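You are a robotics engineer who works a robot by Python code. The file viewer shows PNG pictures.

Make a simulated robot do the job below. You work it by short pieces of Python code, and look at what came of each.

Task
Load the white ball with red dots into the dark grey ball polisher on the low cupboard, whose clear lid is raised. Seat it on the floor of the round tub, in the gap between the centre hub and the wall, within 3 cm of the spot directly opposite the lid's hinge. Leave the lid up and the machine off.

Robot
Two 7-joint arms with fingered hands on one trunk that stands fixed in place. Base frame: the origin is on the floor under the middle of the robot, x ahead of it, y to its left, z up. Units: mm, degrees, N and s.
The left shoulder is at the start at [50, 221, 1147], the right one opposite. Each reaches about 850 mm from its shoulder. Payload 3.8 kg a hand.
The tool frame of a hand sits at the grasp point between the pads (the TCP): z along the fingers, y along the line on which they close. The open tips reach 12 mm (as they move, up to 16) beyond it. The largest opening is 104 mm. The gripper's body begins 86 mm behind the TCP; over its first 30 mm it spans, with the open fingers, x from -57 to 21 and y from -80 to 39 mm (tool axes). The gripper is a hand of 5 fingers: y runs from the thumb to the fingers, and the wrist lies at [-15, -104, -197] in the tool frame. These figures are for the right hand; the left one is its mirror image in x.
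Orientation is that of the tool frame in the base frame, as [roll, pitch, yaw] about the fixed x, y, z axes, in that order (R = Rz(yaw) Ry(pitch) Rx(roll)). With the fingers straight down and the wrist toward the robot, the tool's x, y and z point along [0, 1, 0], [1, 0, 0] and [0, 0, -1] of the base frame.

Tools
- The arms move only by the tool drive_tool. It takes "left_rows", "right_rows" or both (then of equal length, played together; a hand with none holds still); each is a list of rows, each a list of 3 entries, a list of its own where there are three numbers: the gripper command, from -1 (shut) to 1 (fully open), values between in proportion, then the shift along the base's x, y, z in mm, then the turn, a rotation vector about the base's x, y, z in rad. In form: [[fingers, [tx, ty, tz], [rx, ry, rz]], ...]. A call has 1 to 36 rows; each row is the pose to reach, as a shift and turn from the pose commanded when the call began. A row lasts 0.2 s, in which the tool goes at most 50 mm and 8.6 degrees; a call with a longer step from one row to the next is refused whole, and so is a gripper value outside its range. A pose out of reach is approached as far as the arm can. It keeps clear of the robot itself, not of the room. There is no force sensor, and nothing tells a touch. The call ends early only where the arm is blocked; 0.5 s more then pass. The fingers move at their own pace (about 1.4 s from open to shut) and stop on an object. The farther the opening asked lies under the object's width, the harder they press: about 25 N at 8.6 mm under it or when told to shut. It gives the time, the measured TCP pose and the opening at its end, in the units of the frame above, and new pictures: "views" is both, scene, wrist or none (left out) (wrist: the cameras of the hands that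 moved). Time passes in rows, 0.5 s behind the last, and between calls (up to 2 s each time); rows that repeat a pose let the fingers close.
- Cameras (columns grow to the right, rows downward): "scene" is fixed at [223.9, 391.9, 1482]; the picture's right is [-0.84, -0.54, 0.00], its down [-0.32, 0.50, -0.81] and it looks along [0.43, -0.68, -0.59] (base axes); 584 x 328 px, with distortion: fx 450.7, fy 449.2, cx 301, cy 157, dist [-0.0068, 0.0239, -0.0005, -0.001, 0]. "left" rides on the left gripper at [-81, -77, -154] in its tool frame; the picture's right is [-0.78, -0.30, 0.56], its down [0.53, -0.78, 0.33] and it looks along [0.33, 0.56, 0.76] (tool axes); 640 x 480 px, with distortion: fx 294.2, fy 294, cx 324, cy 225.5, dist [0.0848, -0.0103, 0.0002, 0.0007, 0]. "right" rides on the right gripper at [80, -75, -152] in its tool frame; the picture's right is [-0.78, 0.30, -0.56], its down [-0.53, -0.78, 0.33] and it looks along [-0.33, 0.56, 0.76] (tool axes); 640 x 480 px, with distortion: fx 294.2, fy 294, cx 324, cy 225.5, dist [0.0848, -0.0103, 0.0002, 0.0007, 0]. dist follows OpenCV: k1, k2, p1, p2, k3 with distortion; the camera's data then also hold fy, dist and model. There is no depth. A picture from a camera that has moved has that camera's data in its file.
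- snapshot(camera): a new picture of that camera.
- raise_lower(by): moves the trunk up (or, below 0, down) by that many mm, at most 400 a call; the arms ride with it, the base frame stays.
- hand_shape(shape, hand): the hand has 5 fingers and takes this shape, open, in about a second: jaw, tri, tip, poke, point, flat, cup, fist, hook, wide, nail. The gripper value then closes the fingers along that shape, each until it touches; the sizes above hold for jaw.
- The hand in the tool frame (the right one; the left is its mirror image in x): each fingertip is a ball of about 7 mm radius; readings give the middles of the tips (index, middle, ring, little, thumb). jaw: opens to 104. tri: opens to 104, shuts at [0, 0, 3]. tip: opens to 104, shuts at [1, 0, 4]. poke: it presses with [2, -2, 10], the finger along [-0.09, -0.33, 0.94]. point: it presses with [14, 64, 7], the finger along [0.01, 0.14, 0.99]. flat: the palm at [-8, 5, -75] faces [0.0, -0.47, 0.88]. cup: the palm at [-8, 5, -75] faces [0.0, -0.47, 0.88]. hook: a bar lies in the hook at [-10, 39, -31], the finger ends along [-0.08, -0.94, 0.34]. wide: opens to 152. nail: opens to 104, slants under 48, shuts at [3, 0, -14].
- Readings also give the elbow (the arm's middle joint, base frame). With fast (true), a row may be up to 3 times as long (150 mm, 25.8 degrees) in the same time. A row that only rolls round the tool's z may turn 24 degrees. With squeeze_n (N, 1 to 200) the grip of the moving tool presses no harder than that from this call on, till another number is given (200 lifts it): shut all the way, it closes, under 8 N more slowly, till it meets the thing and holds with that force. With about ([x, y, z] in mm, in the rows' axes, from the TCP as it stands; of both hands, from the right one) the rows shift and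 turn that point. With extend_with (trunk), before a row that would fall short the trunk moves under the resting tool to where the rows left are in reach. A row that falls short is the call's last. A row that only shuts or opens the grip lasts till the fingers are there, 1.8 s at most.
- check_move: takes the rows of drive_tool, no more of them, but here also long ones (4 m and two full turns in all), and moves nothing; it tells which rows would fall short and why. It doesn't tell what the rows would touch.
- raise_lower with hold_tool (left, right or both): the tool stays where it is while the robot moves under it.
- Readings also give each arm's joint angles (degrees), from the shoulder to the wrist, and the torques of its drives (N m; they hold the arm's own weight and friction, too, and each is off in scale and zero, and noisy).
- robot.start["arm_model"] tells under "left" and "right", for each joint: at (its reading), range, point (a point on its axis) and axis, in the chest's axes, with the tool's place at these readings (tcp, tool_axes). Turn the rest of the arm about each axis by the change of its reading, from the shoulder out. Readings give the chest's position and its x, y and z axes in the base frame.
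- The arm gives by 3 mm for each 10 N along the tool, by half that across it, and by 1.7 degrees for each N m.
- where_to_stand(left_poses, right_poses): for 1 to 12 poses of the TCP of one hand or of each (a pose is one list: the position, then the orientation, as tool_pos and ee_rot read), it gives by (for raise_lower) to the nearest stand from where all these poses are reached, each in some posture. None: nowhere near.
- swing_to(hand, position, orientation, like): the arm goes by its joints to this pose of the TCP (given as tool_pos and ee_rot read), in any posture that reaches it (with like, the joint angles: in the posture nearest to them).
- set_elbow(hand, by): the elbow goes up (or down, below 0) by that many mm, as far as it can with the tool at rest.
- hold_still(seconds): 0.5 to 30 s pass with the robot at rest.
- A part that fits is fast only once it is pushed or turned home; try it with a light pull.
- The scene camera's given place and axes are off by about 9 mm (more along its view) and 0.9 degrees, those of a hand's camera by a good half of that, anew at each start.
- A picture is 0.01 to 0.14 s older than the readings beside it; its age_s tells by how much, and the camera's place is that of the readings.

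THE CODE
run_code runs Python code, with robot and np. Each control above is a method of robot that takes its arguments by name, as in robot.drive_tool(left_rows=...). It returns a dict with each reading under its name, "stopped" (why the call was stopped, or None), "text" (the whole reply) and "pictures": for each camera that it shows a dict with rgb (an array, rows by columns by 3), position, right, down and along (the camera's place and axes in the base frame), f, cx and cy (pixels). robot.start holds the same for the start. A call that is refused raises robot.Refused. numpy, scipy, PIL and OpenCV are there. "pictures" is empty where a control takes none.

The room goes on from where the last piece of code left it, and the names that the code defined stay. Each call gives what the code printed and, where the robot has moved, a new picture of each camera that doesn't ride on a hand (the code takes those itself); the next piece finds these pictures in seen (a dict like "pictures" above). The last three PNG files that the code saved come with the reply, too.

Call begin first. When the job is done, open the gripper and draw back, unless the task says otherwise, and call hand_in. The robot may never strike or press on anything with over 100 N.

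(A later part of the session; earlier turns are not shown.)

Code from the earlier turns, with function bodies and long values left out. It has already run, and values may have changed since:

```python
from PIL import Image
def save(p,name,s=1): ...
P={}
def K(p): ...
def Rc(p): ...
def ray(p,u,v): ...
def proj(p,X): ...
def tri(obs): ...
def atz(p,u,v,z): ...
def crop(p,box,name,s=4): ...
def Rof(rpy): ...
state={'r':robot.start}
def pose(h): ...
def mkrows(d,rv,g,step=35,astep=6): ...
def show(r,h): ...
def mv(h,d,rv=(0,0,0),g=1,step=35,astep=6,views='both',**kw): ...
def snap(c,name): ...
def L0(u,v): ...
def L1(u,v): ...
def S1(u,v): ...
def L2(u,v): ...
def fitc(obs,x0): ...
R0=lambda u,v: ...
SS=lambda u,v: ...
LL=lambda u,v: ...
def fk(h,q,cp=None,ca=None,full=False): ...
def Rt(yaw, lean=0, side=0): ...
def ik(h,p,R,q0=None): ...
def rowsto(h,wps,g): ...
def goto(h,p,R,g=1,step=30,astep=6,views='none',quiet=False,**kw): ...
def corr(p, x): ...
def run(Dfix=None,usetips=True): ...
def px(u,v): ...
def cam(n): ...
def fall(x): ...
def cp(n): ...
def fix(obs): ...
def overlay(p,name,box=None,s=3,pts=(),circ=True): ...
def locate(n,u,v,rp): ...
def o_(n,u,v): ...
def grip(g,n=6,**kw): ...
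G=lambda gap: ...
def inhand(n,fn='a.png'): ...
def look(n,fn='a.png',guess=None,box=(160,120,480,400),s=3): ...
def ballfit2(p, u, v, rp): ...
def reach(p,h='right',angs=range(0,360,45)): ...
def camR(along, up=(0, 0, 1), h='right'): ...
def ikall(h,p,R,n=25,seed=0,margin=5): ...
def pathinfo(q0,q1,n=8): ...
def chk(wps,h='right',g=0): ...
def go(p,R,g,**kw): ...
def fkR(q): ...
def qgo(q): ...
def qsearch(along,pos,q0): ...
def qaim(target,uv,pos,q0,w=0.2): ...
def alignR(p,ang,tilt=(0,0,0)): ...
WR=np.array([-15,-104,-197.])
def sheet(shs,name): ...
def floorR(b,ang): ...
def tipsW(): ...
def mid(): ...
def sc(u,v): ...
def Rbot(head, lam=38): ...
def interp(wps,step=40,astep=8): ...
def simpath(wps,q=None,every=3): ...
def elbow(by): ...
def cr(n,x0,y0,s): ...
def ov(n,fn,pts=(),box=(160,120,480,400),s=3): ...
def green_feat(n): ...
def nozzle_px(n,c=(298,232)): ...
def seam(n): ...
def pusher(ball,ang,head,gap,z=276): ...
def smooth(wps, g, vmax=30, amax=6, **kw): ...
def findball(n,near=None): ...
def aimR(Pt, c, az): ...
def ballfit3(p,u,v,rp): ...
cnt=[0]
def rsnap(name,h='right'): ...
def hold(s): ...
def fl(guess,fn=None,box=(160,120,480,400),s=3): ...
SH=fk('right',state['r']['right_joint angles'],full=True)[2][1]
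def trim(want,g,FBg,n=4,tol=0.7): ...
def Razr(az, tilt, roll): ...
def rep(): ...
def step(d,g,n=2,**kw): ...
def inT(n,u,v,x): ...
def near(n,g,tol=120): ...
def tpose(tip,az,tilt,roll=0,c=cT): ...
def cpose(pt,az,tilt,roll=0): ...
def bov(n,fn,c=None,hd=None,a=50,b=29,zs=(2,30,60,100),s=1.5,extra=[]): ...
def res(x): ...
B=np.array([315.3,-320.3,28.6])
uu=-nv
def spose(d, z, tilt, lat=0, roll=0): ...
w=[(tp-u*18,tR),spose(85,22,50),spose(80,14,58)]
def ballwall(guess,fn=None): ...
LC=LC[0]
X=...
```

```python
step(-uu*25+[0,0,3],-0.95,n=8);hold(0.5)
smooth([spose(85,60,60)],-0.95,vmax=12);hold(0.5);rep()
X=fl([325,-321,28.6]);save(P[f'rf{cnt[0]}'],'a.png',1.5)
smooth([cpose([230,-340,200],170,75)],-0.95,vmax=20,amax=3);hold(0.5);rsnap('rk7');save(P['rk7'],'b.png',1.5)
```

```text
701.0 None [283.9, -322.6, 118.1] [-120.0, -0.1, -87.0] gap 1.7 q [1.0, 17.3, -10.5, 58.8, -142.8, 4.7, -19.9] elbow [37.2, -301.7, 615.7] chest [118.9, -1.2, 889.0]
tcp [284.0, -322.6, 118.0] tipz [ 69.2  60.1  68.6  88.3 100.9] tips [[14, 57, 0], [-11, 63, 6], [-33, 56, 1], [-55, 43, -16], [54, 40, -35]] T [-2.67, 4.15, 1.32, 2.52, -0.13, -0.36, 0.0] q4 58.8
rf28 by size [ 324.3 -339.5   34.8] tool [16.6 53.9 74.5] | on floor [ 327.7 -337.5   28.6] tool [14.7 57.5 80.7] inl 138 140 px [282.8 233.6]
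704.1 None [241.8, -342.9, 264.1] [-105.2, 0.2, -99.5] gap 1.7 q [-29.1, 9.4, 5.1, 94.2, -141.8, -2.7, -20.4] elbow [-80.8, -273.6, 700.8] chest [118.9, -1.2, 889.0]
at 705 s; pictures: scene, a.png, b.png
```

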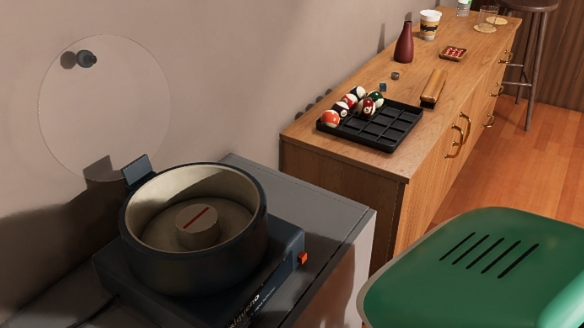

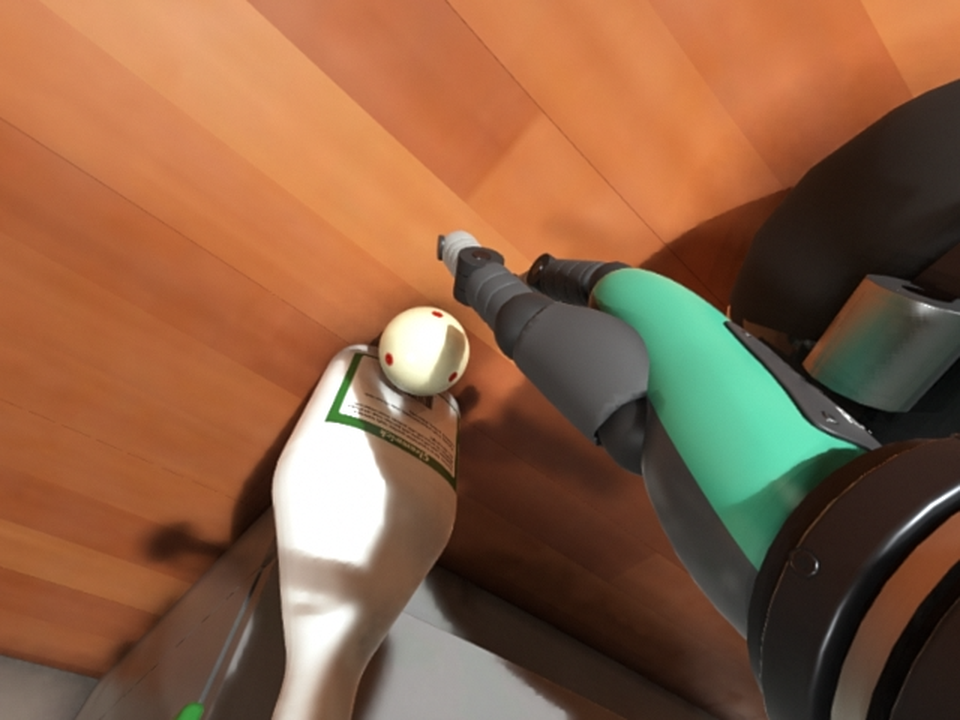

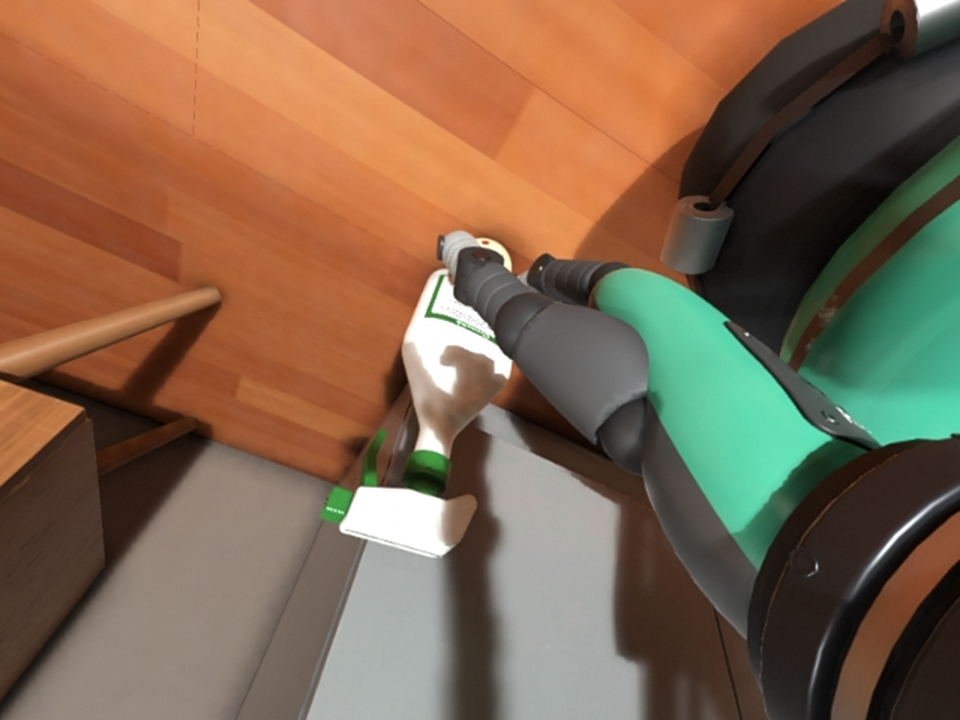

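```python
print(tri([o_('rf21',55,517),o_('rf22',107,459),o_('rf19',96,521)]))
print(tri([o_('rf21',72,540),o_('rf22',120,484),o_('rf19',104,535)]))
print(tri([o_('rf21',30,573),o_('rf22',30,573)]))
for n,L in {'rk7':[(520,400),(600,445)],'rf28':[(450,570),(600,648),(740,712)],'rf23':[(470,632),(600,700)]}.items():
    for uv in L: print(n,uv,atz(*o_(n,*uv),0).round())
def up(n,box,fn,s=3,gam=0.5):
    im=np.asarray(P[n]['rgb']).astype(float);im=255*(im/255)**gam
    Image.fromarray(im.astype(np.uint8)).crop(box).resize(((box[2]-box[0])*s,(box[3]-box[1])*s),Image.LANCZOS).save(fn)
up('rf22',(0,280,200,480),'a.png',4);up('rk7',(200,200,500,480),'b.png',3);up('rk5',(0,330,400,480),'c.png',3)
```

```text
(array([ 494.85559499, -329.68102144,   12.35621426]), [0.8, 0.7, 0.2])
(array([ 502.70598262, -310.45825118,    2.37549826]), [0.2, 0.6, 0.4])
(array([-8765.93628212, -5963.39160282, 10312.6544245 ]), [10.2, 10.2])
rk7 (520, 400) [ 500. -187.    0.]
rk7 (600, 445) [512. -45.   0.]
rf28 (450, 570) [ 532. -145.    0.]
rf28 (600, 648) [529.  82.   0.]
rf28 (740, 712) [506. 332.   0.]
rf23 (470, 632) [ 541. -117.    0.]
rf23 (600, 700) [547.  73.   0.]
at 705 s; pictures: a.png, b.png, c.png
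```

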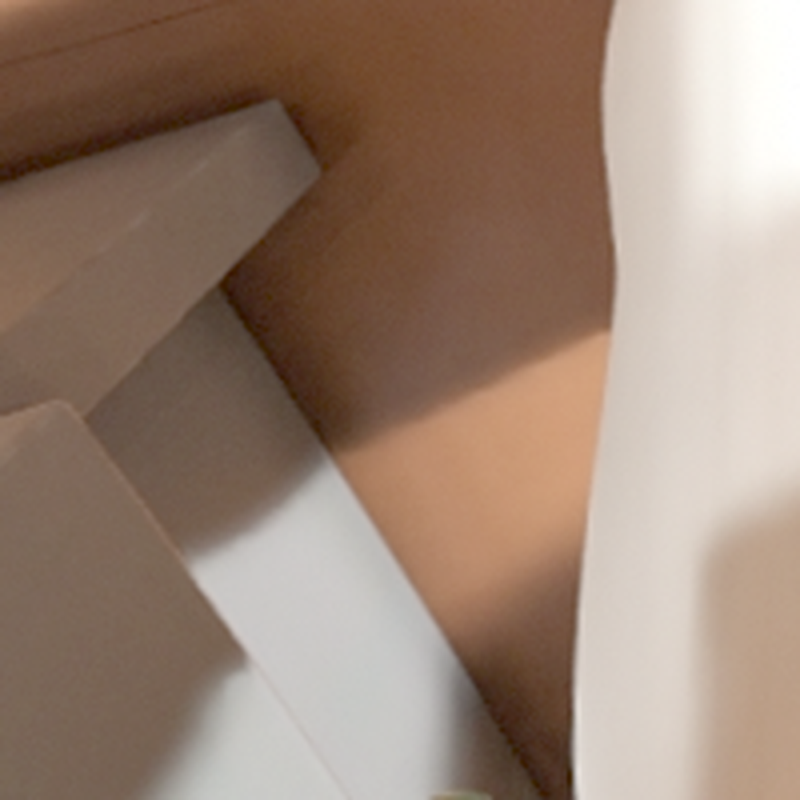

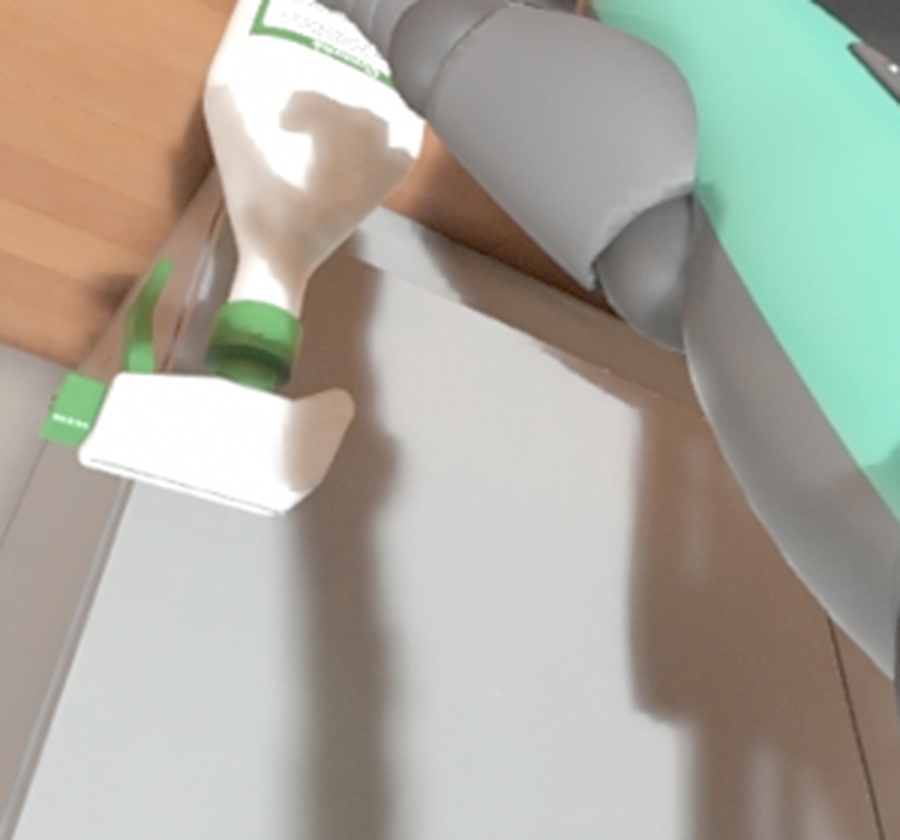

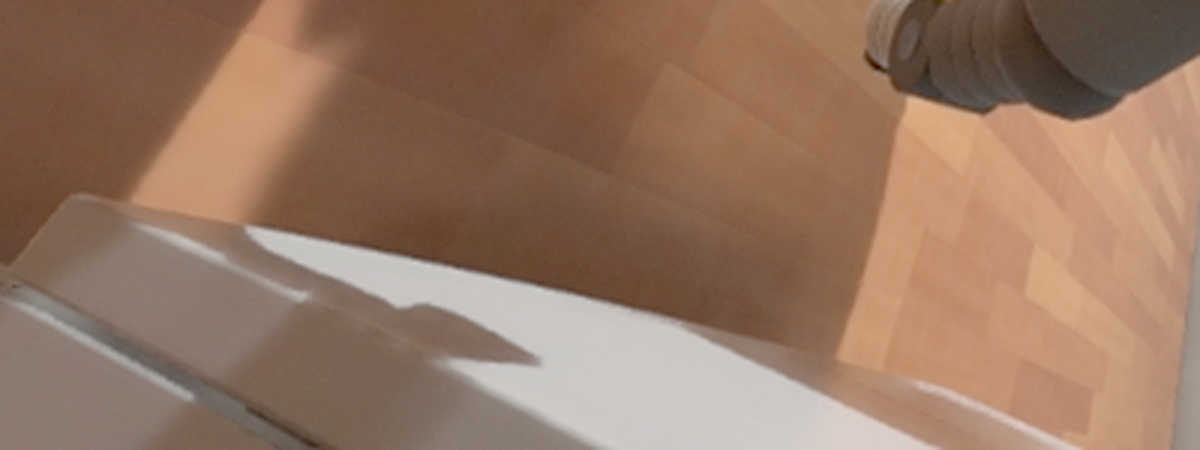

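```python
pxr=lambda u,v:(u,v)
print('door corner',tri([(cp('rf22'),15.8,379.6),(cp('rk5'),25.6,394.6),o_('rf19',47,592)]))
smooth([([250,-400,320],Razr(180,40,0)),([280,-420,325],Rbot(90))],-0.95,vmax=25,amax=5)
r=robot.hand_shape(shape='tri',hand='right');state['r']=r;grip(G(66),5)
rsnap('rk8');save(P['rk8'],'a.png',1.5)
smooth([([380,-385,320],Rbot(92))],G(66),vmax=20);hold(0.5);rsnap('rk9');save(P['rk9'],'b.png',1.5)
```

```text
door corner (array([ 482.02517689, -327.55193716,   85.4423081 ]), [1.5, 0.6, 1.0])
709.4 None [278.7, -420.9, 323.6] [180.0, 37.8, -90.1] gap 1.7 q [14.5, 50.2, -5.7, 70.9, -102.8, 104.6, -29.7] elbow [125.6, -443.7, 678.1] chest [119.0, 0.5, 889.3]
None [278.5, -420.7, 323.6] 66.2 [[7.4, 40.0, 4.5], [-9.5, 39.8, 4.1], [-24.5, -7.2, -55.9], [-36.1, -7.5, -63.0], [0.4, -40.3, 2.9]]
714.3 None [381.3, -383.6, 321.5] [-179.8, 38.1, -87.7] gap 66.2 q [41.7, 44.3, -24.1, 55.4, -104.6, 107.3, -28.1] elbow [222.2, -417.8, 662.2] chest [118.6, 0.5, 889.6]
at 715 s; pictures: scene, a.png, b.png
```

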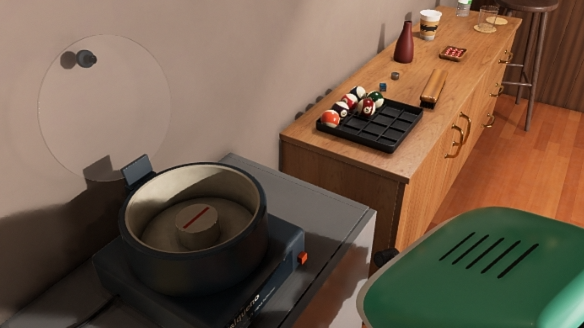

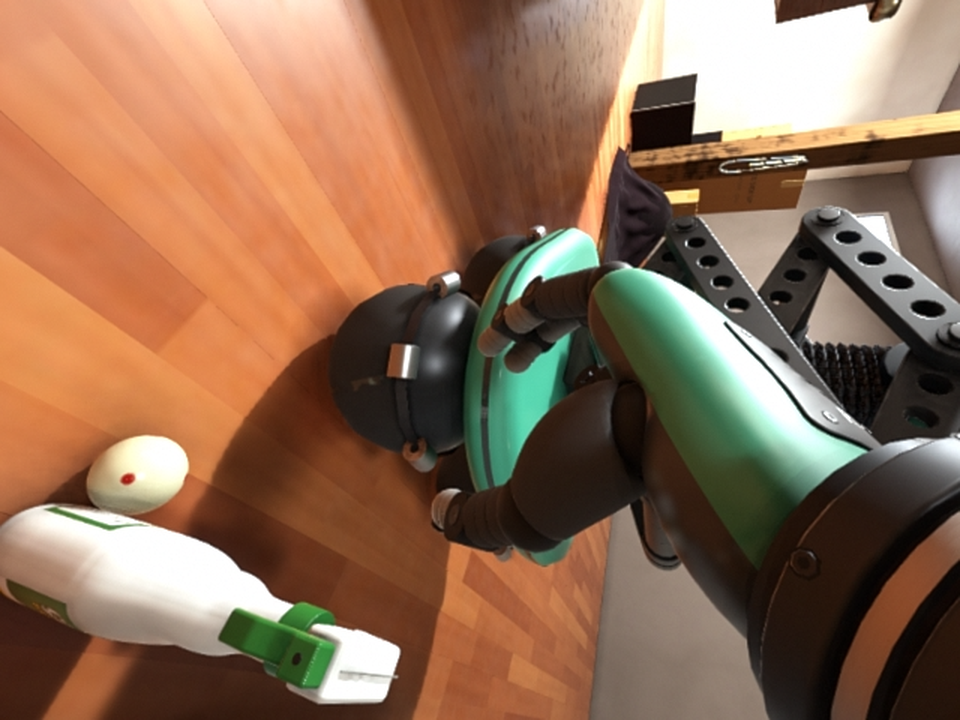

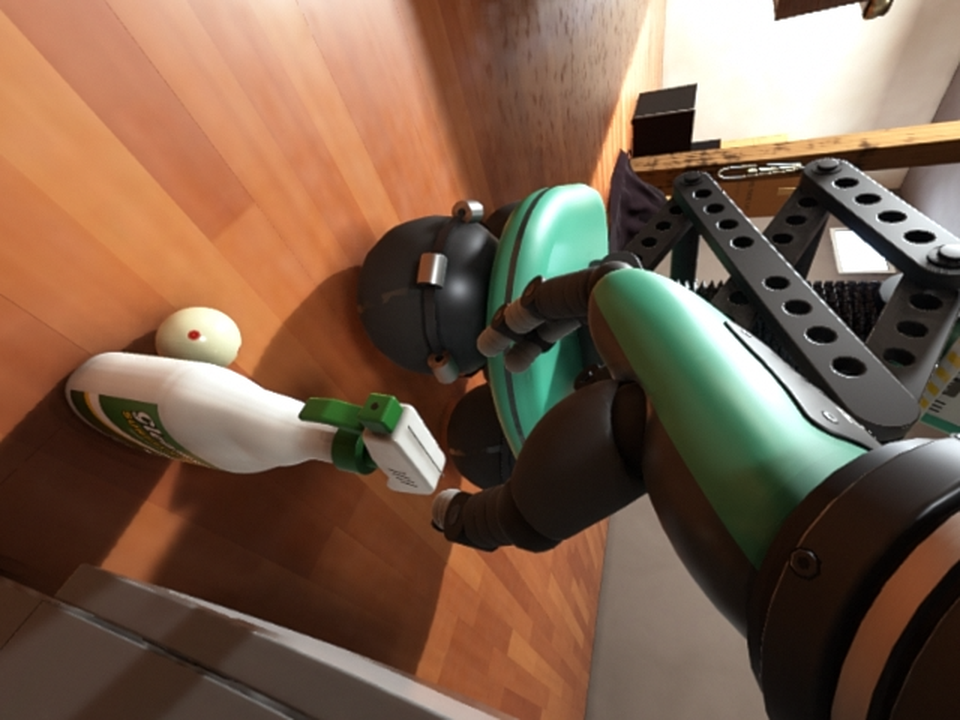

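```python
N=tri([o_('rk8',296,659),o_('rk9',375,406)]);Bk=tri([o_('rk8',397,677),o_('rk9',444,470)]);print(N,Bk)
d_=Bk[0]-N[0];print(np.degrees(np.arctan2(d_[1],d_[0])))
print(atz(*o_('rk8',138,474),28.6),atz(*o_('rk9',198,341),28.6))
print(state['r']['right joints allow a turn about the tool\'s z of'])
```

```text
(array([ 385.20925116, -380.52166361,  259.33430347]), [0.9, 0.9]) (array([ 382.8349581 , -306.89133884,  272.46476127]), [0.1, 0.1])
91.84692720572475
[ 326.90740993 -338.72499627   28.6       ] [ 326.25854229 -336.6262601    28.6       ]
Traceback (most recent call last):
  File "code126", line 4, in <module>
    print(state['r']['right joints allow a turn about the tool\'s z of'])
          ~~~~~~~~~~^^^^^^^^^^^^^^^^^^^^^^^^^^^^^^^^^^^^^^^^^^^^^^^^^^^^
KeyError: "right joints allow a turn about the tool's z of"
at 715 s; pictures: none, as the robot has not moved
```

```python
hd=92.3;Rg=Rbot(hd);gp=N[0]+53*np.array([np.cos(np.radians(hd)),np.sin(np.radians(hd)),0]);gp[2]=257;z=Rg.apply([0,0,1])
wpath=[(gp-z*40,Rg),(gp,Rg),(gp+[0,0,85],Rg),([385,-345,342],Rbot(45)),([395,-310,342],Rbot(0)),([408,-305,256],Rbot(0))]
print(chk(wpath));simpath(wpath,every=3)
smooth([(gp-z*40,Rg),(gp,Rg)],G(66),vmax=10);hold(0.5);rep();rsnap('rk10');save(P['rk10'],'a.png',1.5);print(nozzle_px('rk10',(299,232)))
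```

```text
True
[ 383. -328.  257.] [  47   33  -29   42 -110  100  -31] 0.0 elbow [ 248. -368.  634.] wrist [ 490. -431.  419.] cam [ 462. -478.  325.]
[ 383. -328.  342.] [  36   44  -21   71 -102  108  -16] 0.0 elbow [ 200. -416.  655.] wrist [ 495. -432.  509.] cam [ 468. -480.  415.]
[ 384. -336.  342.] [ 23  45  -8  75 -92  99  -3] 0.0 elbow [ 153. -424.  658.] wrist [ 441. -474.  507.] cam [ 396. -507.  412.]
[ 385. -345.  342.] [  9  42   6  81 -86  87   9] 0.0 elbow [ 100. -418.  659.] wrist [ 381. -497.  506.] cam [ 326. -509.  412.]
[ 390. -328.  342.] [ -3  34  14  93 -86  72  23] 0.0 elbow [  44. -390.  656.] wrist [ 328. -463.  506.] cam [ 272. -454.  413.]
[ 395. -310.  342.] [-11  23  17 103 -92  55  37] 0.0 elbow [  -3. -343.  653.] wrist [ 282. -413.  503.] cam [ 233. -382.  410.]
[ 408. -305.  256.] [  2  19  12  82 -91  54  23] 0.0 elbow [  46. -321.  615.] wrist [ 297. -409.  421.] cam [ 250. -379.  327.]
717.5 None [382.2, -328.4, 256.8] [179.5, 38.0, -88.3] gap 66.2 q [47.4, 33.6, -30.2, 42.1, -109.3, 99.8, -30.1] elbow [246.2, -370.5, 637.7] chest [118.6, 0.5, 889.6]
tcp [382.2, -328.2, 256.5] tipz [248.7 259.4 315.6 328.3 253.7] tips [[7, 40, 4], [-10, 40, 4], [-24, -7, -56], [-36, -8, -63], [0, -40, 3]] T [7.57, 8.04, 3.19, 2.66, 0.21, 0.84, 0.04] q4 42.1
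[301.26 228.04]
at 718 s; pictures: scene, a.png
```

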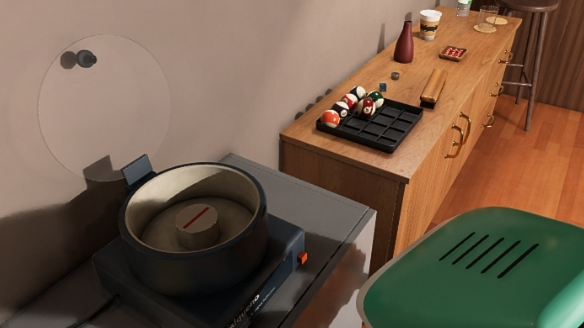

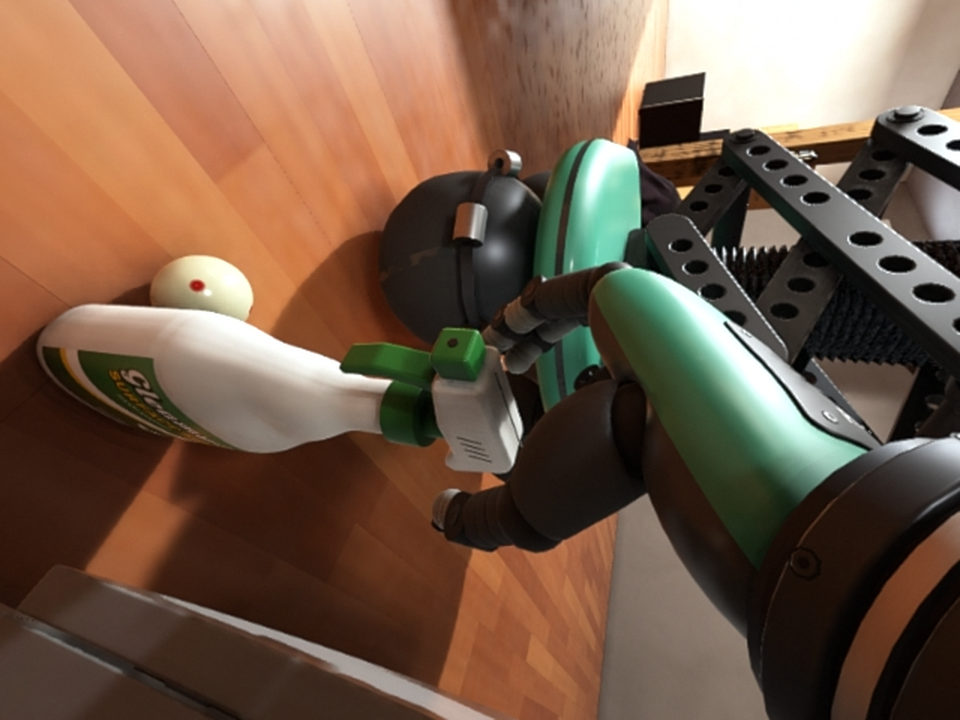

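```python
step([-2,0,0],G(66),2);grip(G(40),5);rsnap('rk11');print(nozzle_px('rk11',(300,231)))
grip(-1,6,squeeze_n=200);rsnap('rk12');print(nozzle_px('rk12',(300,231)));rep()
step([1,0,20],-1,5);hold(0.5);rsnap('rk13');print(nozzle_px('rk13',(299,231)));rep();save(P['rk13'],'a.png',1.5)
```

```text
None [381.5, -329.0, 257.2] 40.1 [[7.4, 27.2, 4.4], [-9.3, 27.0, 4.5], [-24.5, -7.2, -55.9], [-35.6, -8.5, -61.6], [-0.3, -27.4, 2.1]]
[301.67 232.28]
None [381.7, -329.1, 257.1] 18.1 [[7.8, 17.2, 2.6], [-8.1, 17.5, 4.1], [-24.7, -6.1, -64.0], [-36.1, -7.1, -69.3], [-0.1, -16.2, 2.0]]
[302.71 229.83]
tcp [381.7, -329.1, 257.1] tipz [250.4 259.  322.7 333.9 255.5] tips [[8, 17, 3], [-8, 18, 4], [-25, -6, -64], [-36, -7, -69], [0, -16, 2]] T [7.3, 7.83, 3.03, 2.45, 0.24, 1.01, 0.03] q4 42.2
[303.52 227.14]
tcp [381.3, -327.7, 276.4] tipz [268.5 278.3 344.  354.3 272.8] tips [[8, 17, 4], [-8, 18, 4], [-25, -4, -66], [-37, -6, -70], [2, -16, 3]] T [9.43, 8.47, 4.57, 3.61, 0.87, 1.81, -0.07] q4 51.2
at 725 s; pictures: scene, a.png
```

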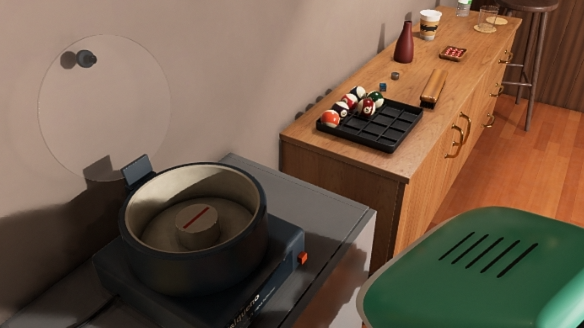

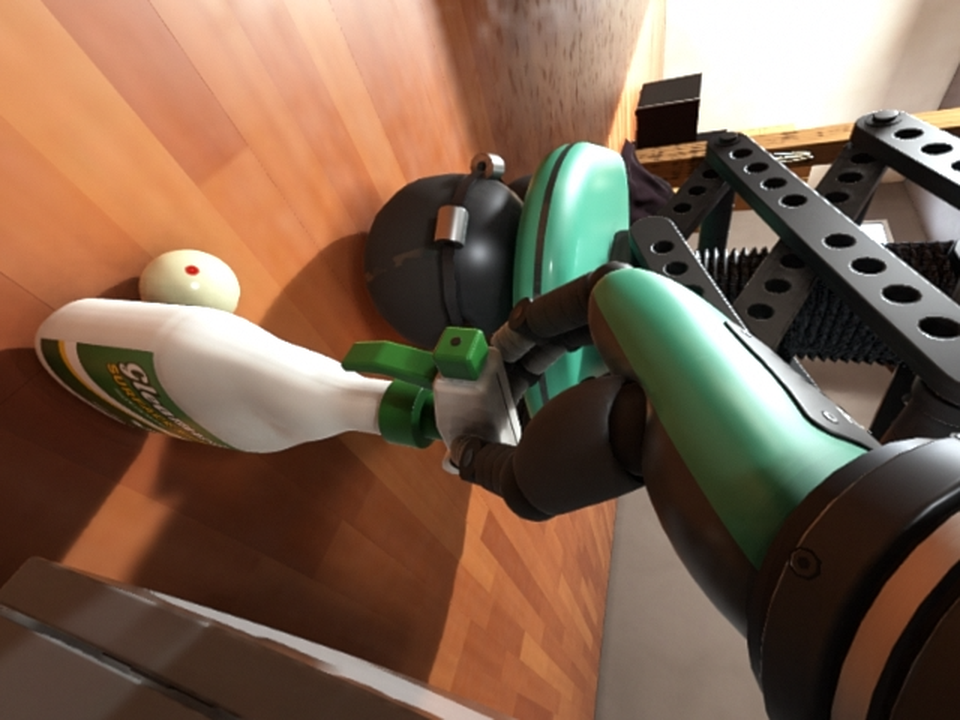

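```python
smooth([(gp+[0,0,85],Rg),([385,-335,342],Rbot(45)),([392,-305,342],Rbot(0))],-1,vmax=14,amax=4)
hold(1);rsnap('rk14');print(nozzle_px('rk14',(302,229)));save(P['rk14'],'a.png',1.5)
smooth([([398,-305,275],Rbot(0))],-1,vmax=12);hold(1.5);rsnap('rk15');print(nozzle_px('rk15',(302,229)));rep()
bov('rk15','b.png',np.array([409,-305,0]),0,57,30,zs=(26,50,80,118),extra=[[482,-327.5,85],[482,-305,85],[482,-305,120]])
```

```text
731.1 None [390.7, -305.2, 342.0] [179.6, 38.3, -179.8] gap 16.6 q [-15.9, 39.9, 7.6, 104.1, -76.2, 39.1, 34.0] elbow [12.2, -411.2, 696.4] chest [118.8, 0.2, 889.8]
[302.02 233.86]
734.4 None [399.3, -303.1, 275.2] [180.0, 38.2, -180.0] gap 16.5 q [-4.0, 33.7, 0.5, 88.0, -75.4, 41.2, 24.0] elbow [39.1, -384.6, 655.3] chest [118.9, 0.2, 889.8]
[300.06 233.04]
tcp [399.2, -303.4, 275.3] tipz [266.8 277.1 342.8 353.2 272.8] tips [[11, 16, 2], [-9, 16, 4], [-25, -4, -66], [-37, -6, -70], [1, -17, 2]] T [1.97, 6.72, 5.25, 7.37, 1.2, 0.36, -0.08] q4 88.0
at 736 s; pictures: scene, a.png, b.png
```

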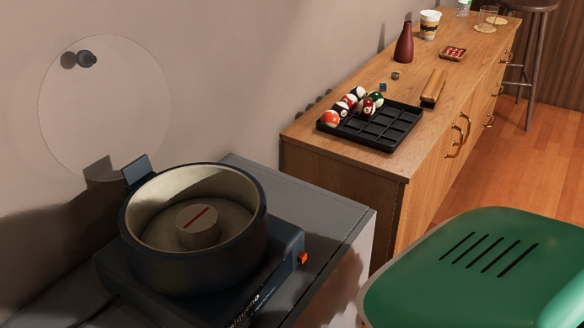

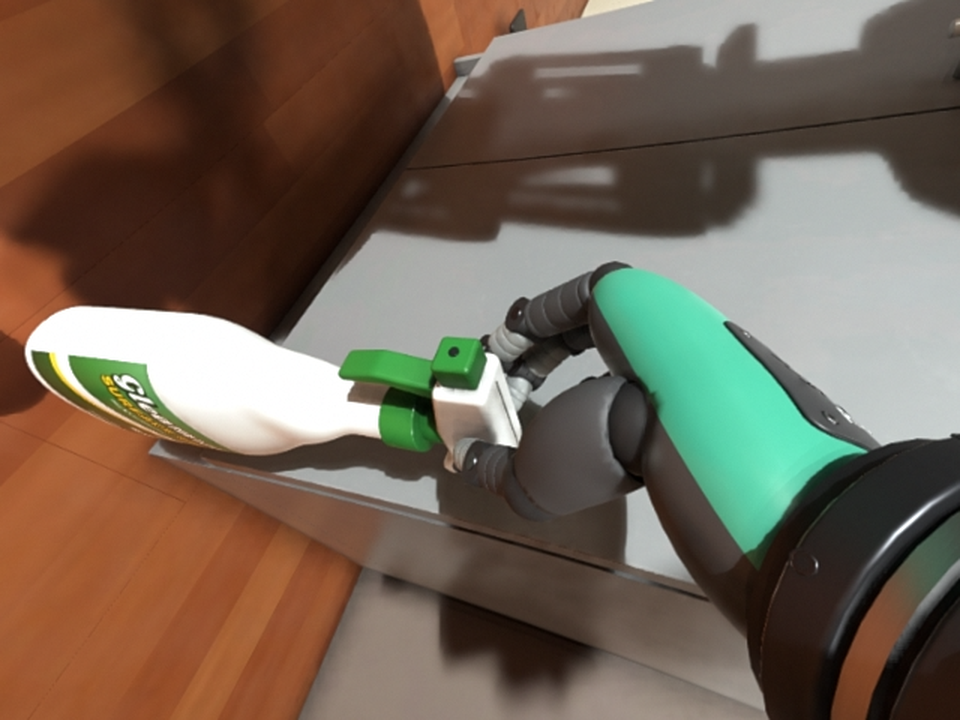

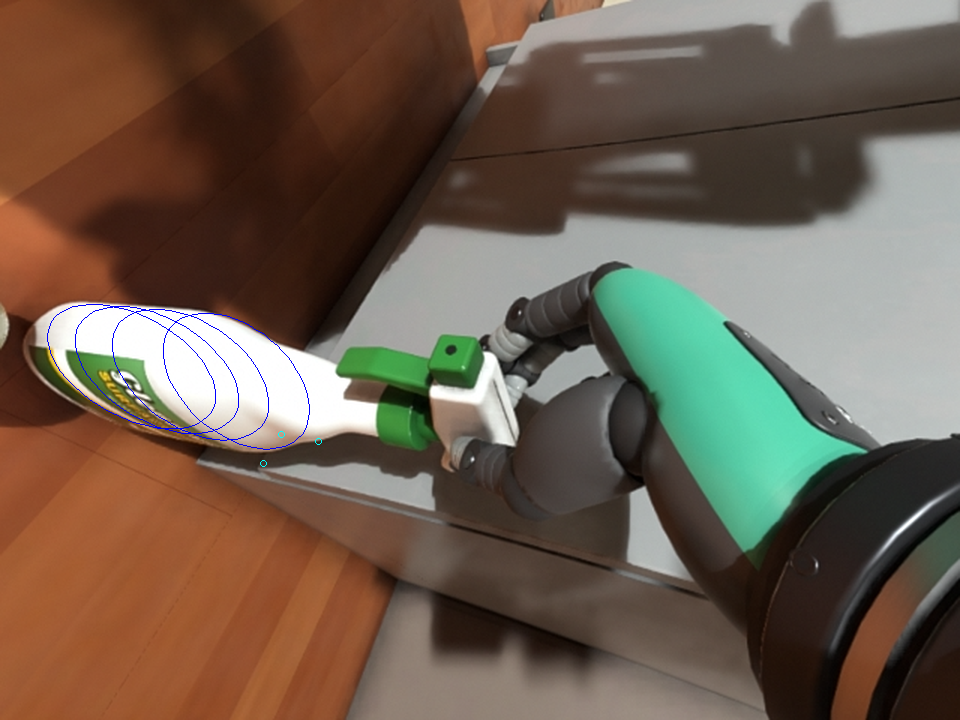

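```python
smooth([([419,-304,272],Rbot(0))],-1,vmax=5);hold(1.5);rep()
for i in range(7):
    r=step([0,0,-3],-1,n=2)
    print(r['right_tool_pos'],r['right_joint torques'],r['right_finger_gap'])
    if r['right_joint torques'][4]<0.6 : break
r=hold(0.5);rep();rsnap('rk16');print(nozzle_px('rk16',(300,233)));save(P['rk16'],'a.png',1.5)
```

```text
738.0 None [418.3, -304.8, 271.8] [-179.8, 37.8, -179.9] gap 16.2 q [0.3, 34.4, -1.6, 85.5, -76.4, 41.3, 26.2] elbow [58.2, -384.7, 642.5] chest [118.9, 0.2, 889.8]
tcp [418.2, -304.9, 271.7] tipz [263.9 273.7 339.4 349.7 268.9] tips [[9, 17, 3], [-9, 16, 5], [-25, -4, -66], [-37, -6, -70], [2, -17, 2]] T [2.62, 7.36, 5.28, 7.38, 1.16, 0.27, 0.0] q4 85.5
[417.1, -306.3, 268.2] [2.62, 7.0, 5.56, 7.41, 1.2, 0.29, -0.01] 16.8
[420.4, -305.5, 265.0] [3.33, 6.72, 5.63, 6.93, 1.29, 0.44, -0.11] 17.1
[419.3, -305.5, 261.8] [3.32, 6.7, 5.31, 6.95, 1.3, 0.43, -0.1] 17.0
[419.3, -306.7, 260.4] [3.41, 6.73, 5.27, 7.1, 1.33, 0.46, -0.09] 17.1
[418.3, -305.9, 257.2] [1.73, 6.87, 4.85, 5.65, 0.87, 0.3, -0.09] 17.0
[418.1, -304.5, 256.7] [0.85, 5.72, 3.3, 3.36, 0.26, -0.08, 0.02] 16.7
tcp [418.0, -304.3, 256.7] tipz [249.2 258.8 324.3 334.7 254.8] tips [[9, 16, 2], [-9, 16, 5], [-25, -4, -66], [-37, -6, -70], [0, -17, 3]] T [0.53, 6.62, 3.47, 3.81, 0.17, -0.11, 0.07] q4 81.3
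[303.38 234.8 ]
at 744 s; pictures: scene, a.png
```

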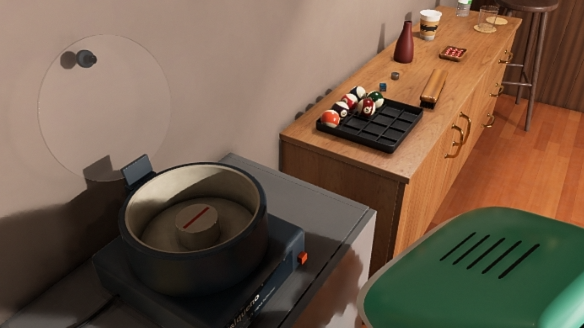

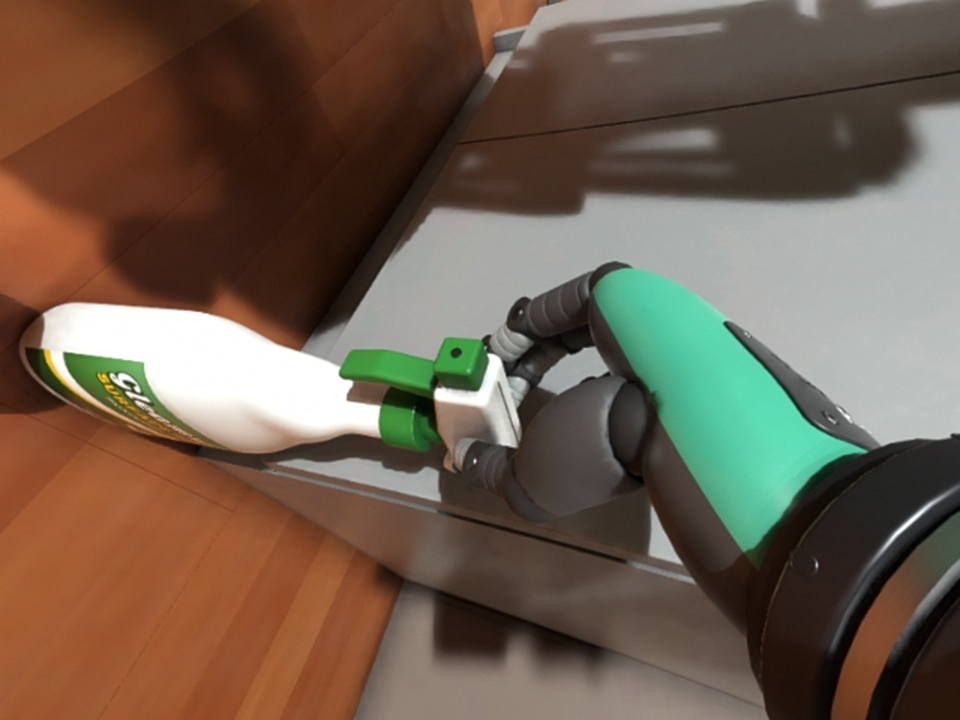

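```python
step([-8,0,1],-1,4)
rows=[[G(g),[0,0,0],[0,0,0]] for g in (18,18,22,22,26,26,30,30,36,36,44,54,66,66)]
r=robot.drive_tool(right_rows=rows,views='none');state['r']=r;hold(1.5);rep()
rsnap('rk17');save(P['rk17'],'a.png',1.5)
tp,tR=pose('right');z=tR.apply([0,0,1])
smooth([(tp-z*70,tR)],G(66),vmax=15);hold(0.5);rsnap('rk18');save(P['rk18'],'b.png',1.5)
smooth([([300,-380,310],Razr(150,40,0))],G(66),vmax=20,amax=4);hold(0.5);rsnap('rk19');save(P['rk19'],'c.png',1.5)
```

```text
tcp [410.7, -305.7, 255.2] tipz [247.  257.2 314.6 326.7 253.1] tips [[9, 40, 3], [-9, 41, 4], [-25, -6, -56], [-36, -8, -63], [-1, -41, 3]] T [0.59, 6.32, 3.78, 4.47, 0.54, 0.23, 0.06] q4 80.9
752.9 None [369.1, -306.1, 309.9] [-179.7, 37.9, -179.8] gap 68.4 q [-14.6, 35.6, 5.6, 98.2, -75.2, 39.8, 26.7] elbow [5.0, -392.1, 683.4] chest [119.0, 0.2, 890.7]
757.9 None [299.0, -378.6, 311.2] [-140.3, -0.1, -120.1] gap 68.2 q [-19.0, 55.2, -6.9, 115.7, -150.7, 53.4, 62.7] elbow [42.8, -459.9, 740.8] chest [118.9, 0.2, 890.7]
at 758 s; pictures: scene, a.png, b.png, c.png
```

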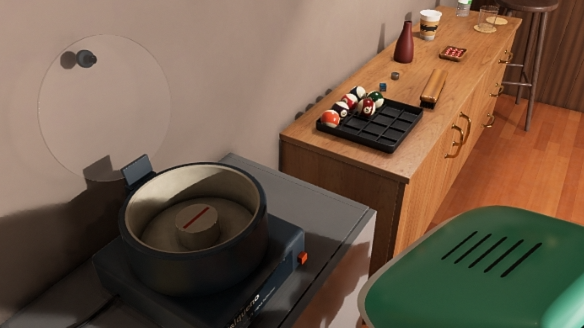

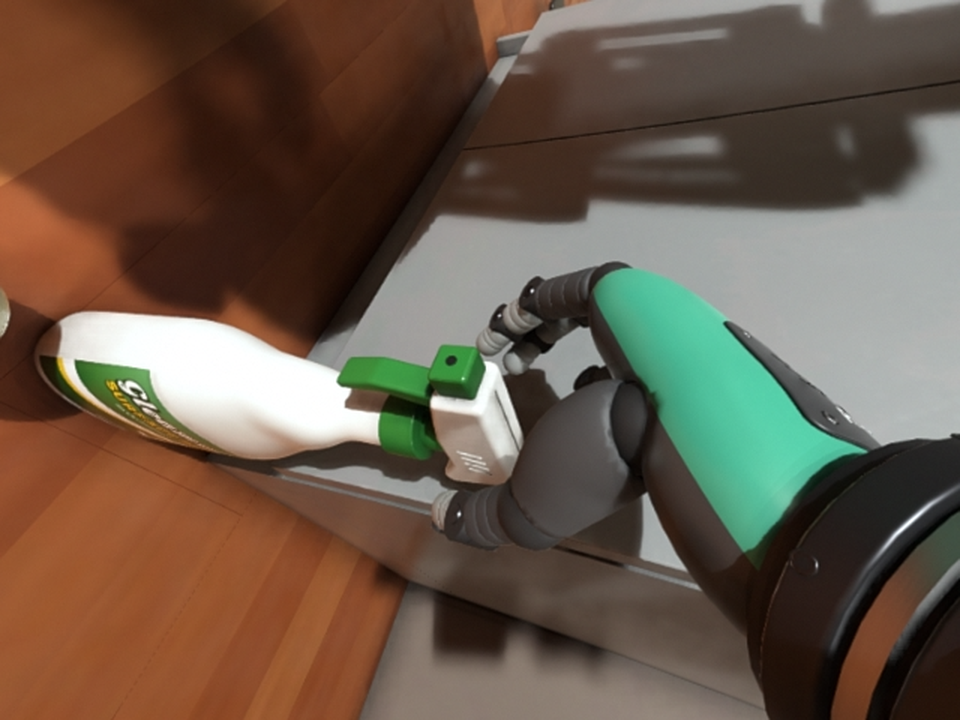

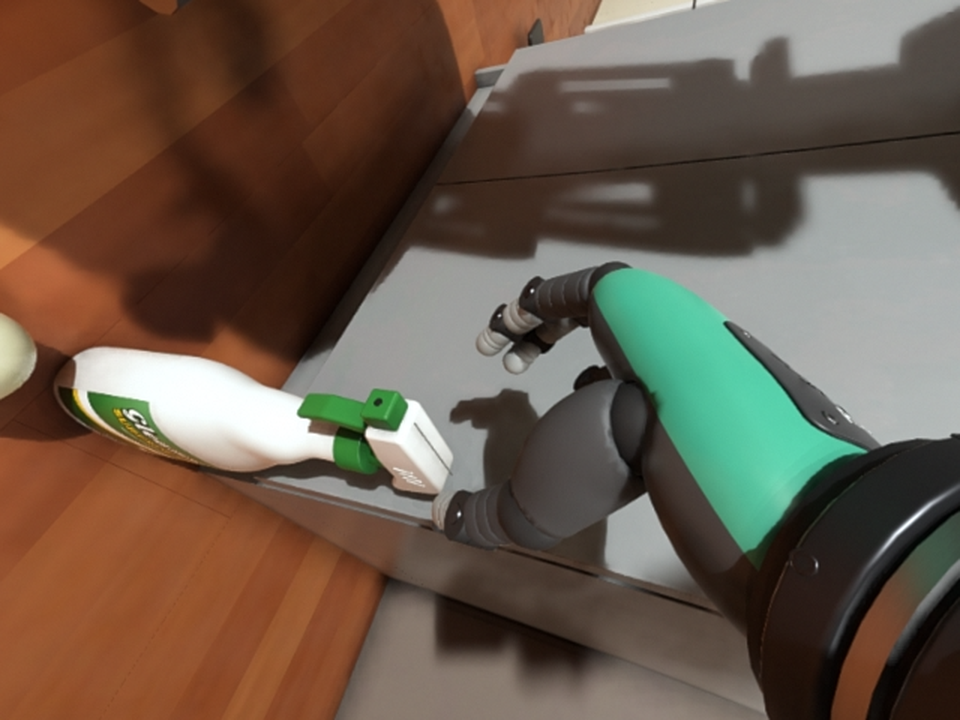

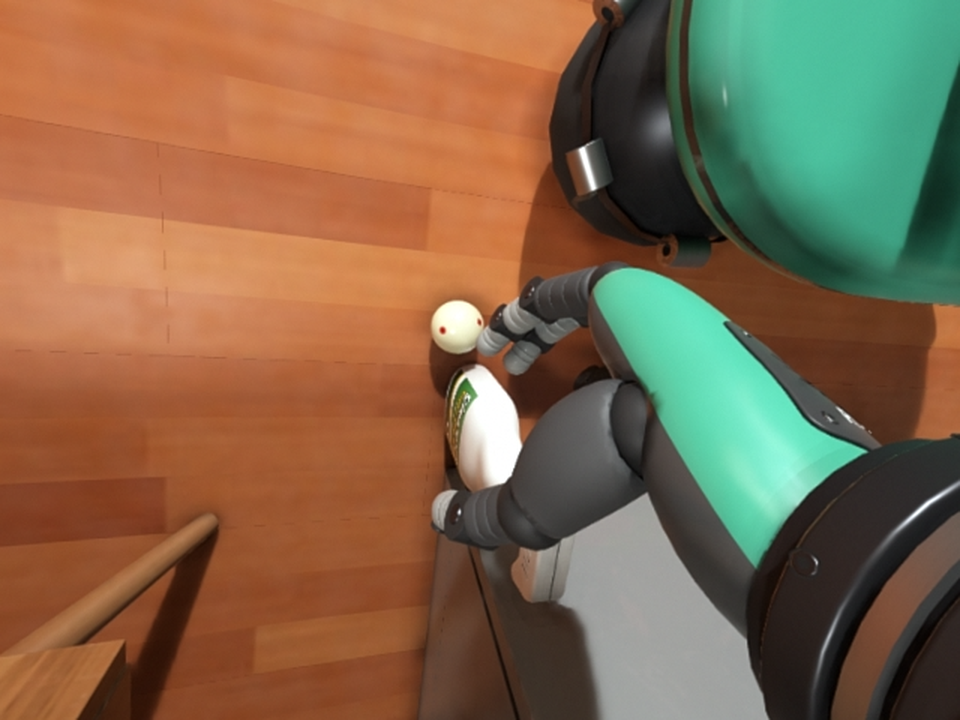

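```python
N=tri([o_('rk17',451,360),o_('rk18',378,400)]);print(N,atz(*o_('rk18',378,400),260),atz(*o_('rk18',449,474),272),atz(*o_('rk17',451,360),260))
print(near('rk19',[320,-320,28.6]))
smooth([([250,-370,260],Razr(185,45,0))],G(66),vmax=20,amax=4)
r=robot.hand_shape(shape='cup',hand='right');state['r']=r;grip(-0.95,8)
smooth([cpose([240,-335,120],185,55)],-0.95,vmax=20,amax=4);hold(0.5)
X=fl([320,-315,28.6]);bov(f'rf{cnt[0]}','a.png',np.array([420,-307,0]),0,57,30,zs=(8,50,100),extra=[[482,-327.5,85]])
```

```text
(array([ 358.90452061, -311.92015936,  258.09847197]), [1.2, 1.2]) [ 354.95260024 -312.81576093  260.        ] [ 427.13645402 -316.18565486  272.        ] [ 357.62757358 -313.95671567  260.        ]
[ 321.14787179 -336.22567332   28.6       ]
761.3 None [249.4, -370.9, 259.6] [-135.2, 0.0, -85.0] gap 68.2 q [-24.1, 56.4, -14.7, 106.2, -163.6, 31.5, 38.3] elbow [33.1, -461.5, 748.4] chest [119.9, 0.2, 889.8]
None [249.4, -370.8, 259.6] 1.7 [[13.7, 57.0, -0.4], [-9.8, 64.1, 7.0], [-33.6, 57.1, 1.1], [-54.9, 41.4, -16.2], [54.3, 40.5, -33.9]]
768.3 None [271.9, -333.0, 176.6] [-124.6, -0.3, -85.1] gap 1.7 q [-11.8, 25.5, -9.3, 82.3, -164.2, 18.4, 6.9] elbow [-5.7, -341.5, 656.0] chest [118.8, 0.5, 891.0]
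rf29 by size [ 316.6 -339.2   36.1] tool [  8.8  90.7 115.6] | on floor [ 319.6 -337.    28.6] tool [  6.9  95.1 122.5] inl 119 140 px [283.9 222.7]
at 769 s; pictures: scene, a.png
```

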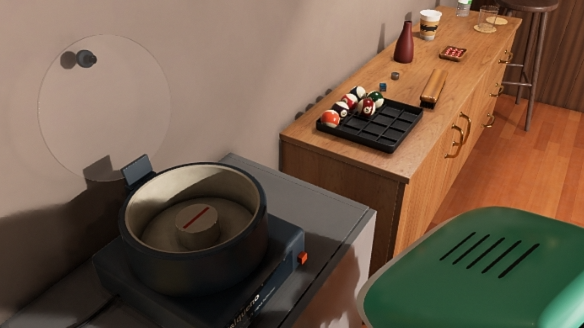

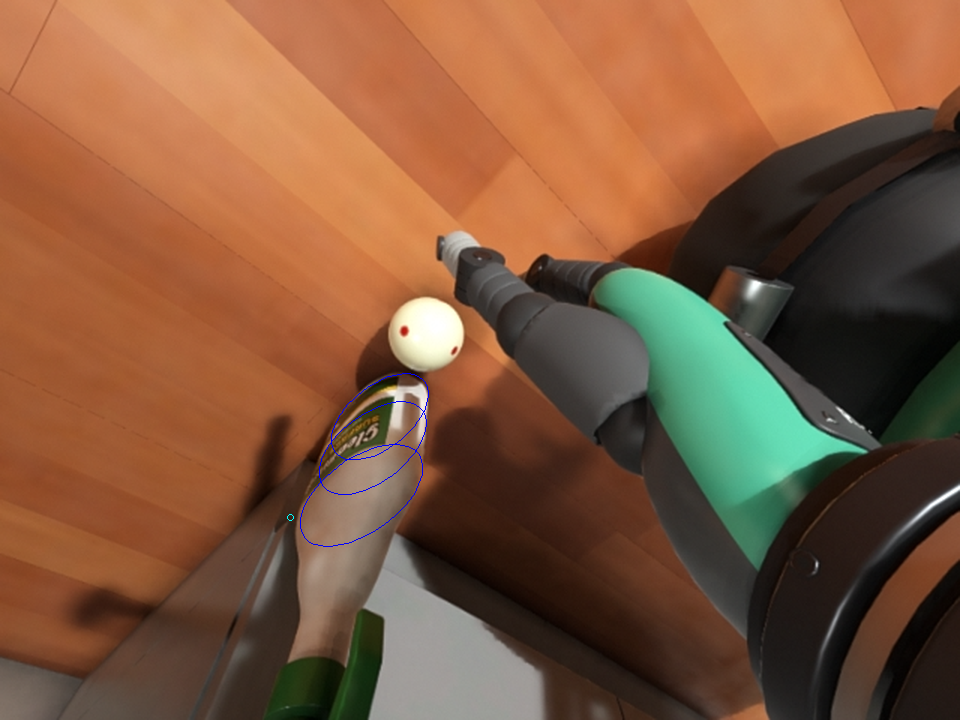

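```python
B=np.array([320.5,-336.8,28.6]);B2=np.array([329,-309.5,28.6]);u=(B2-B)/np.linalg.norm(B2-B);ph=np.degrees(np.arctan2(u[1],u[0]));print(ph)
head=np.array([[357,-312,260],[357,-312,270],[368,-312,205],[366,-312,240],[400,-313,272],[440,-314,272],[400,-325,260],[420,-338,100],[390,-335,100]],float)
def clr(p,R):
    out=[]
    for c,rad in ((WR,50),(np.array([-15,-65,-160.]),48),(np.array([-15,-25,-110.]),42),(np.array([80,-75,-152.]),30),(np.array([53,40,-35.]),10),(np.array([35,-10,-75.]),22)):
        out.append(round(np.linalg.norm(head-(p+R.apply(c)),axis=1).min()-rad))
    return out,round(np.linalg.norm(p+R.apply(WR)-SH))
cV2=np.array([1.,64,7.])
w=[cpose([250,-370,110],215,50),cpose(B-u*52+[0,0,70],180+ph,46),cpose(B-u*48+[0,0,1],180+ph,44),cpose(B2-u*38+[0,0,1],180+ph,48)]
for x in w: print(clr(*x))
print(chk(w));simpath(w,every=3)
```

```text
72.70574561069176
([149, 127, 114, 144, 148, 122], 528)
([104, 82, 76, 86, 90, 76], 557)
([65, 68, 78, 66, 77, 68], 617)
([46, 47, 55, 43, 45, 45], 615)
True
[ 286. -349.  161.] [   9   50  -42   73 -130   15  -28] 0.1 elbow [  98. -432.  674.] wrist [ 221. -396.  371.] cam [ 296. -457.  320.]
[ 308. -349.  152.] [  23   51  -55   66 -111   19  -62] 0.0 elbow [ 142. -432.  668.] wrist [ 267. -409.  364.] cam [ 359. -438.  313.]
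[ 318. -343.   79.] [  34   27  -47   25  -91   23 -109] 0.1 elbow [ 188. -334.  602.] wrist [ 282. -402.  294.] cam [ 375. -422.  241.]
[ 328. -310.   82.] [  34   26  -46   28  -89   24 -111] 0.0 elbow [ 189. -330.  601.] wrist [ 295. -380.  293.] cam [ 390. -395.  241.]
at 769 s; pictures: scene
```

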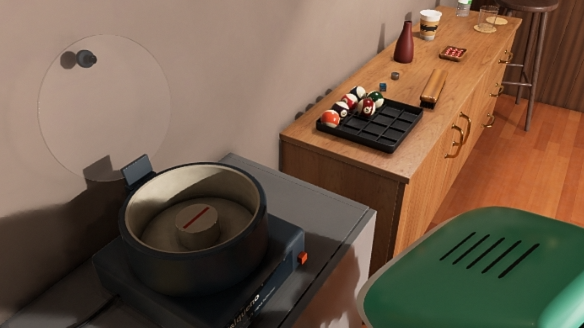

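```python
smooth(w[:2],-0.95,vmax=20,amax=4);smooth([w[2]],-0.95,vmax=12);hold(0.5)
X=fl(B);bov(f'rf{cnt[0]}','a.png',np.array([420,-309,0]),-1,57,30,zs=(8,50,100),extra=[[482,-327.5,85]])
```

```text
773.4 None [315.6, -349.1, 148.2] [-133.8, 0.3, -17.1] gap 1.7 q [27.7, 51.0, -59.8, 64.0, -106.0, 21.2, -72.1] elbow [156.9, -431.5, 664.6] chest [120.0, -1.0, 888.1]
775.6 None [317.2, -342.2, 80.1] [-136.1, 0.1, -17.5] gap 1.7 q [34.2, 29.8, -54.3, 30.0, -89.2, 21.4, -103.4] elbow [189.2, -342.9, 605.3] chest [119.9, -1.0, 888.1]
rf30 by size [ 317.1 -336.7   32.4] tool [-2.2 30.2 38.3] | on floor [ 316.  -335.4   28.6] tool [-3.7 32.2 41.7] inl 101 129 px [310.3 254.3]
at 776 s; pictures: scene, a.png
```

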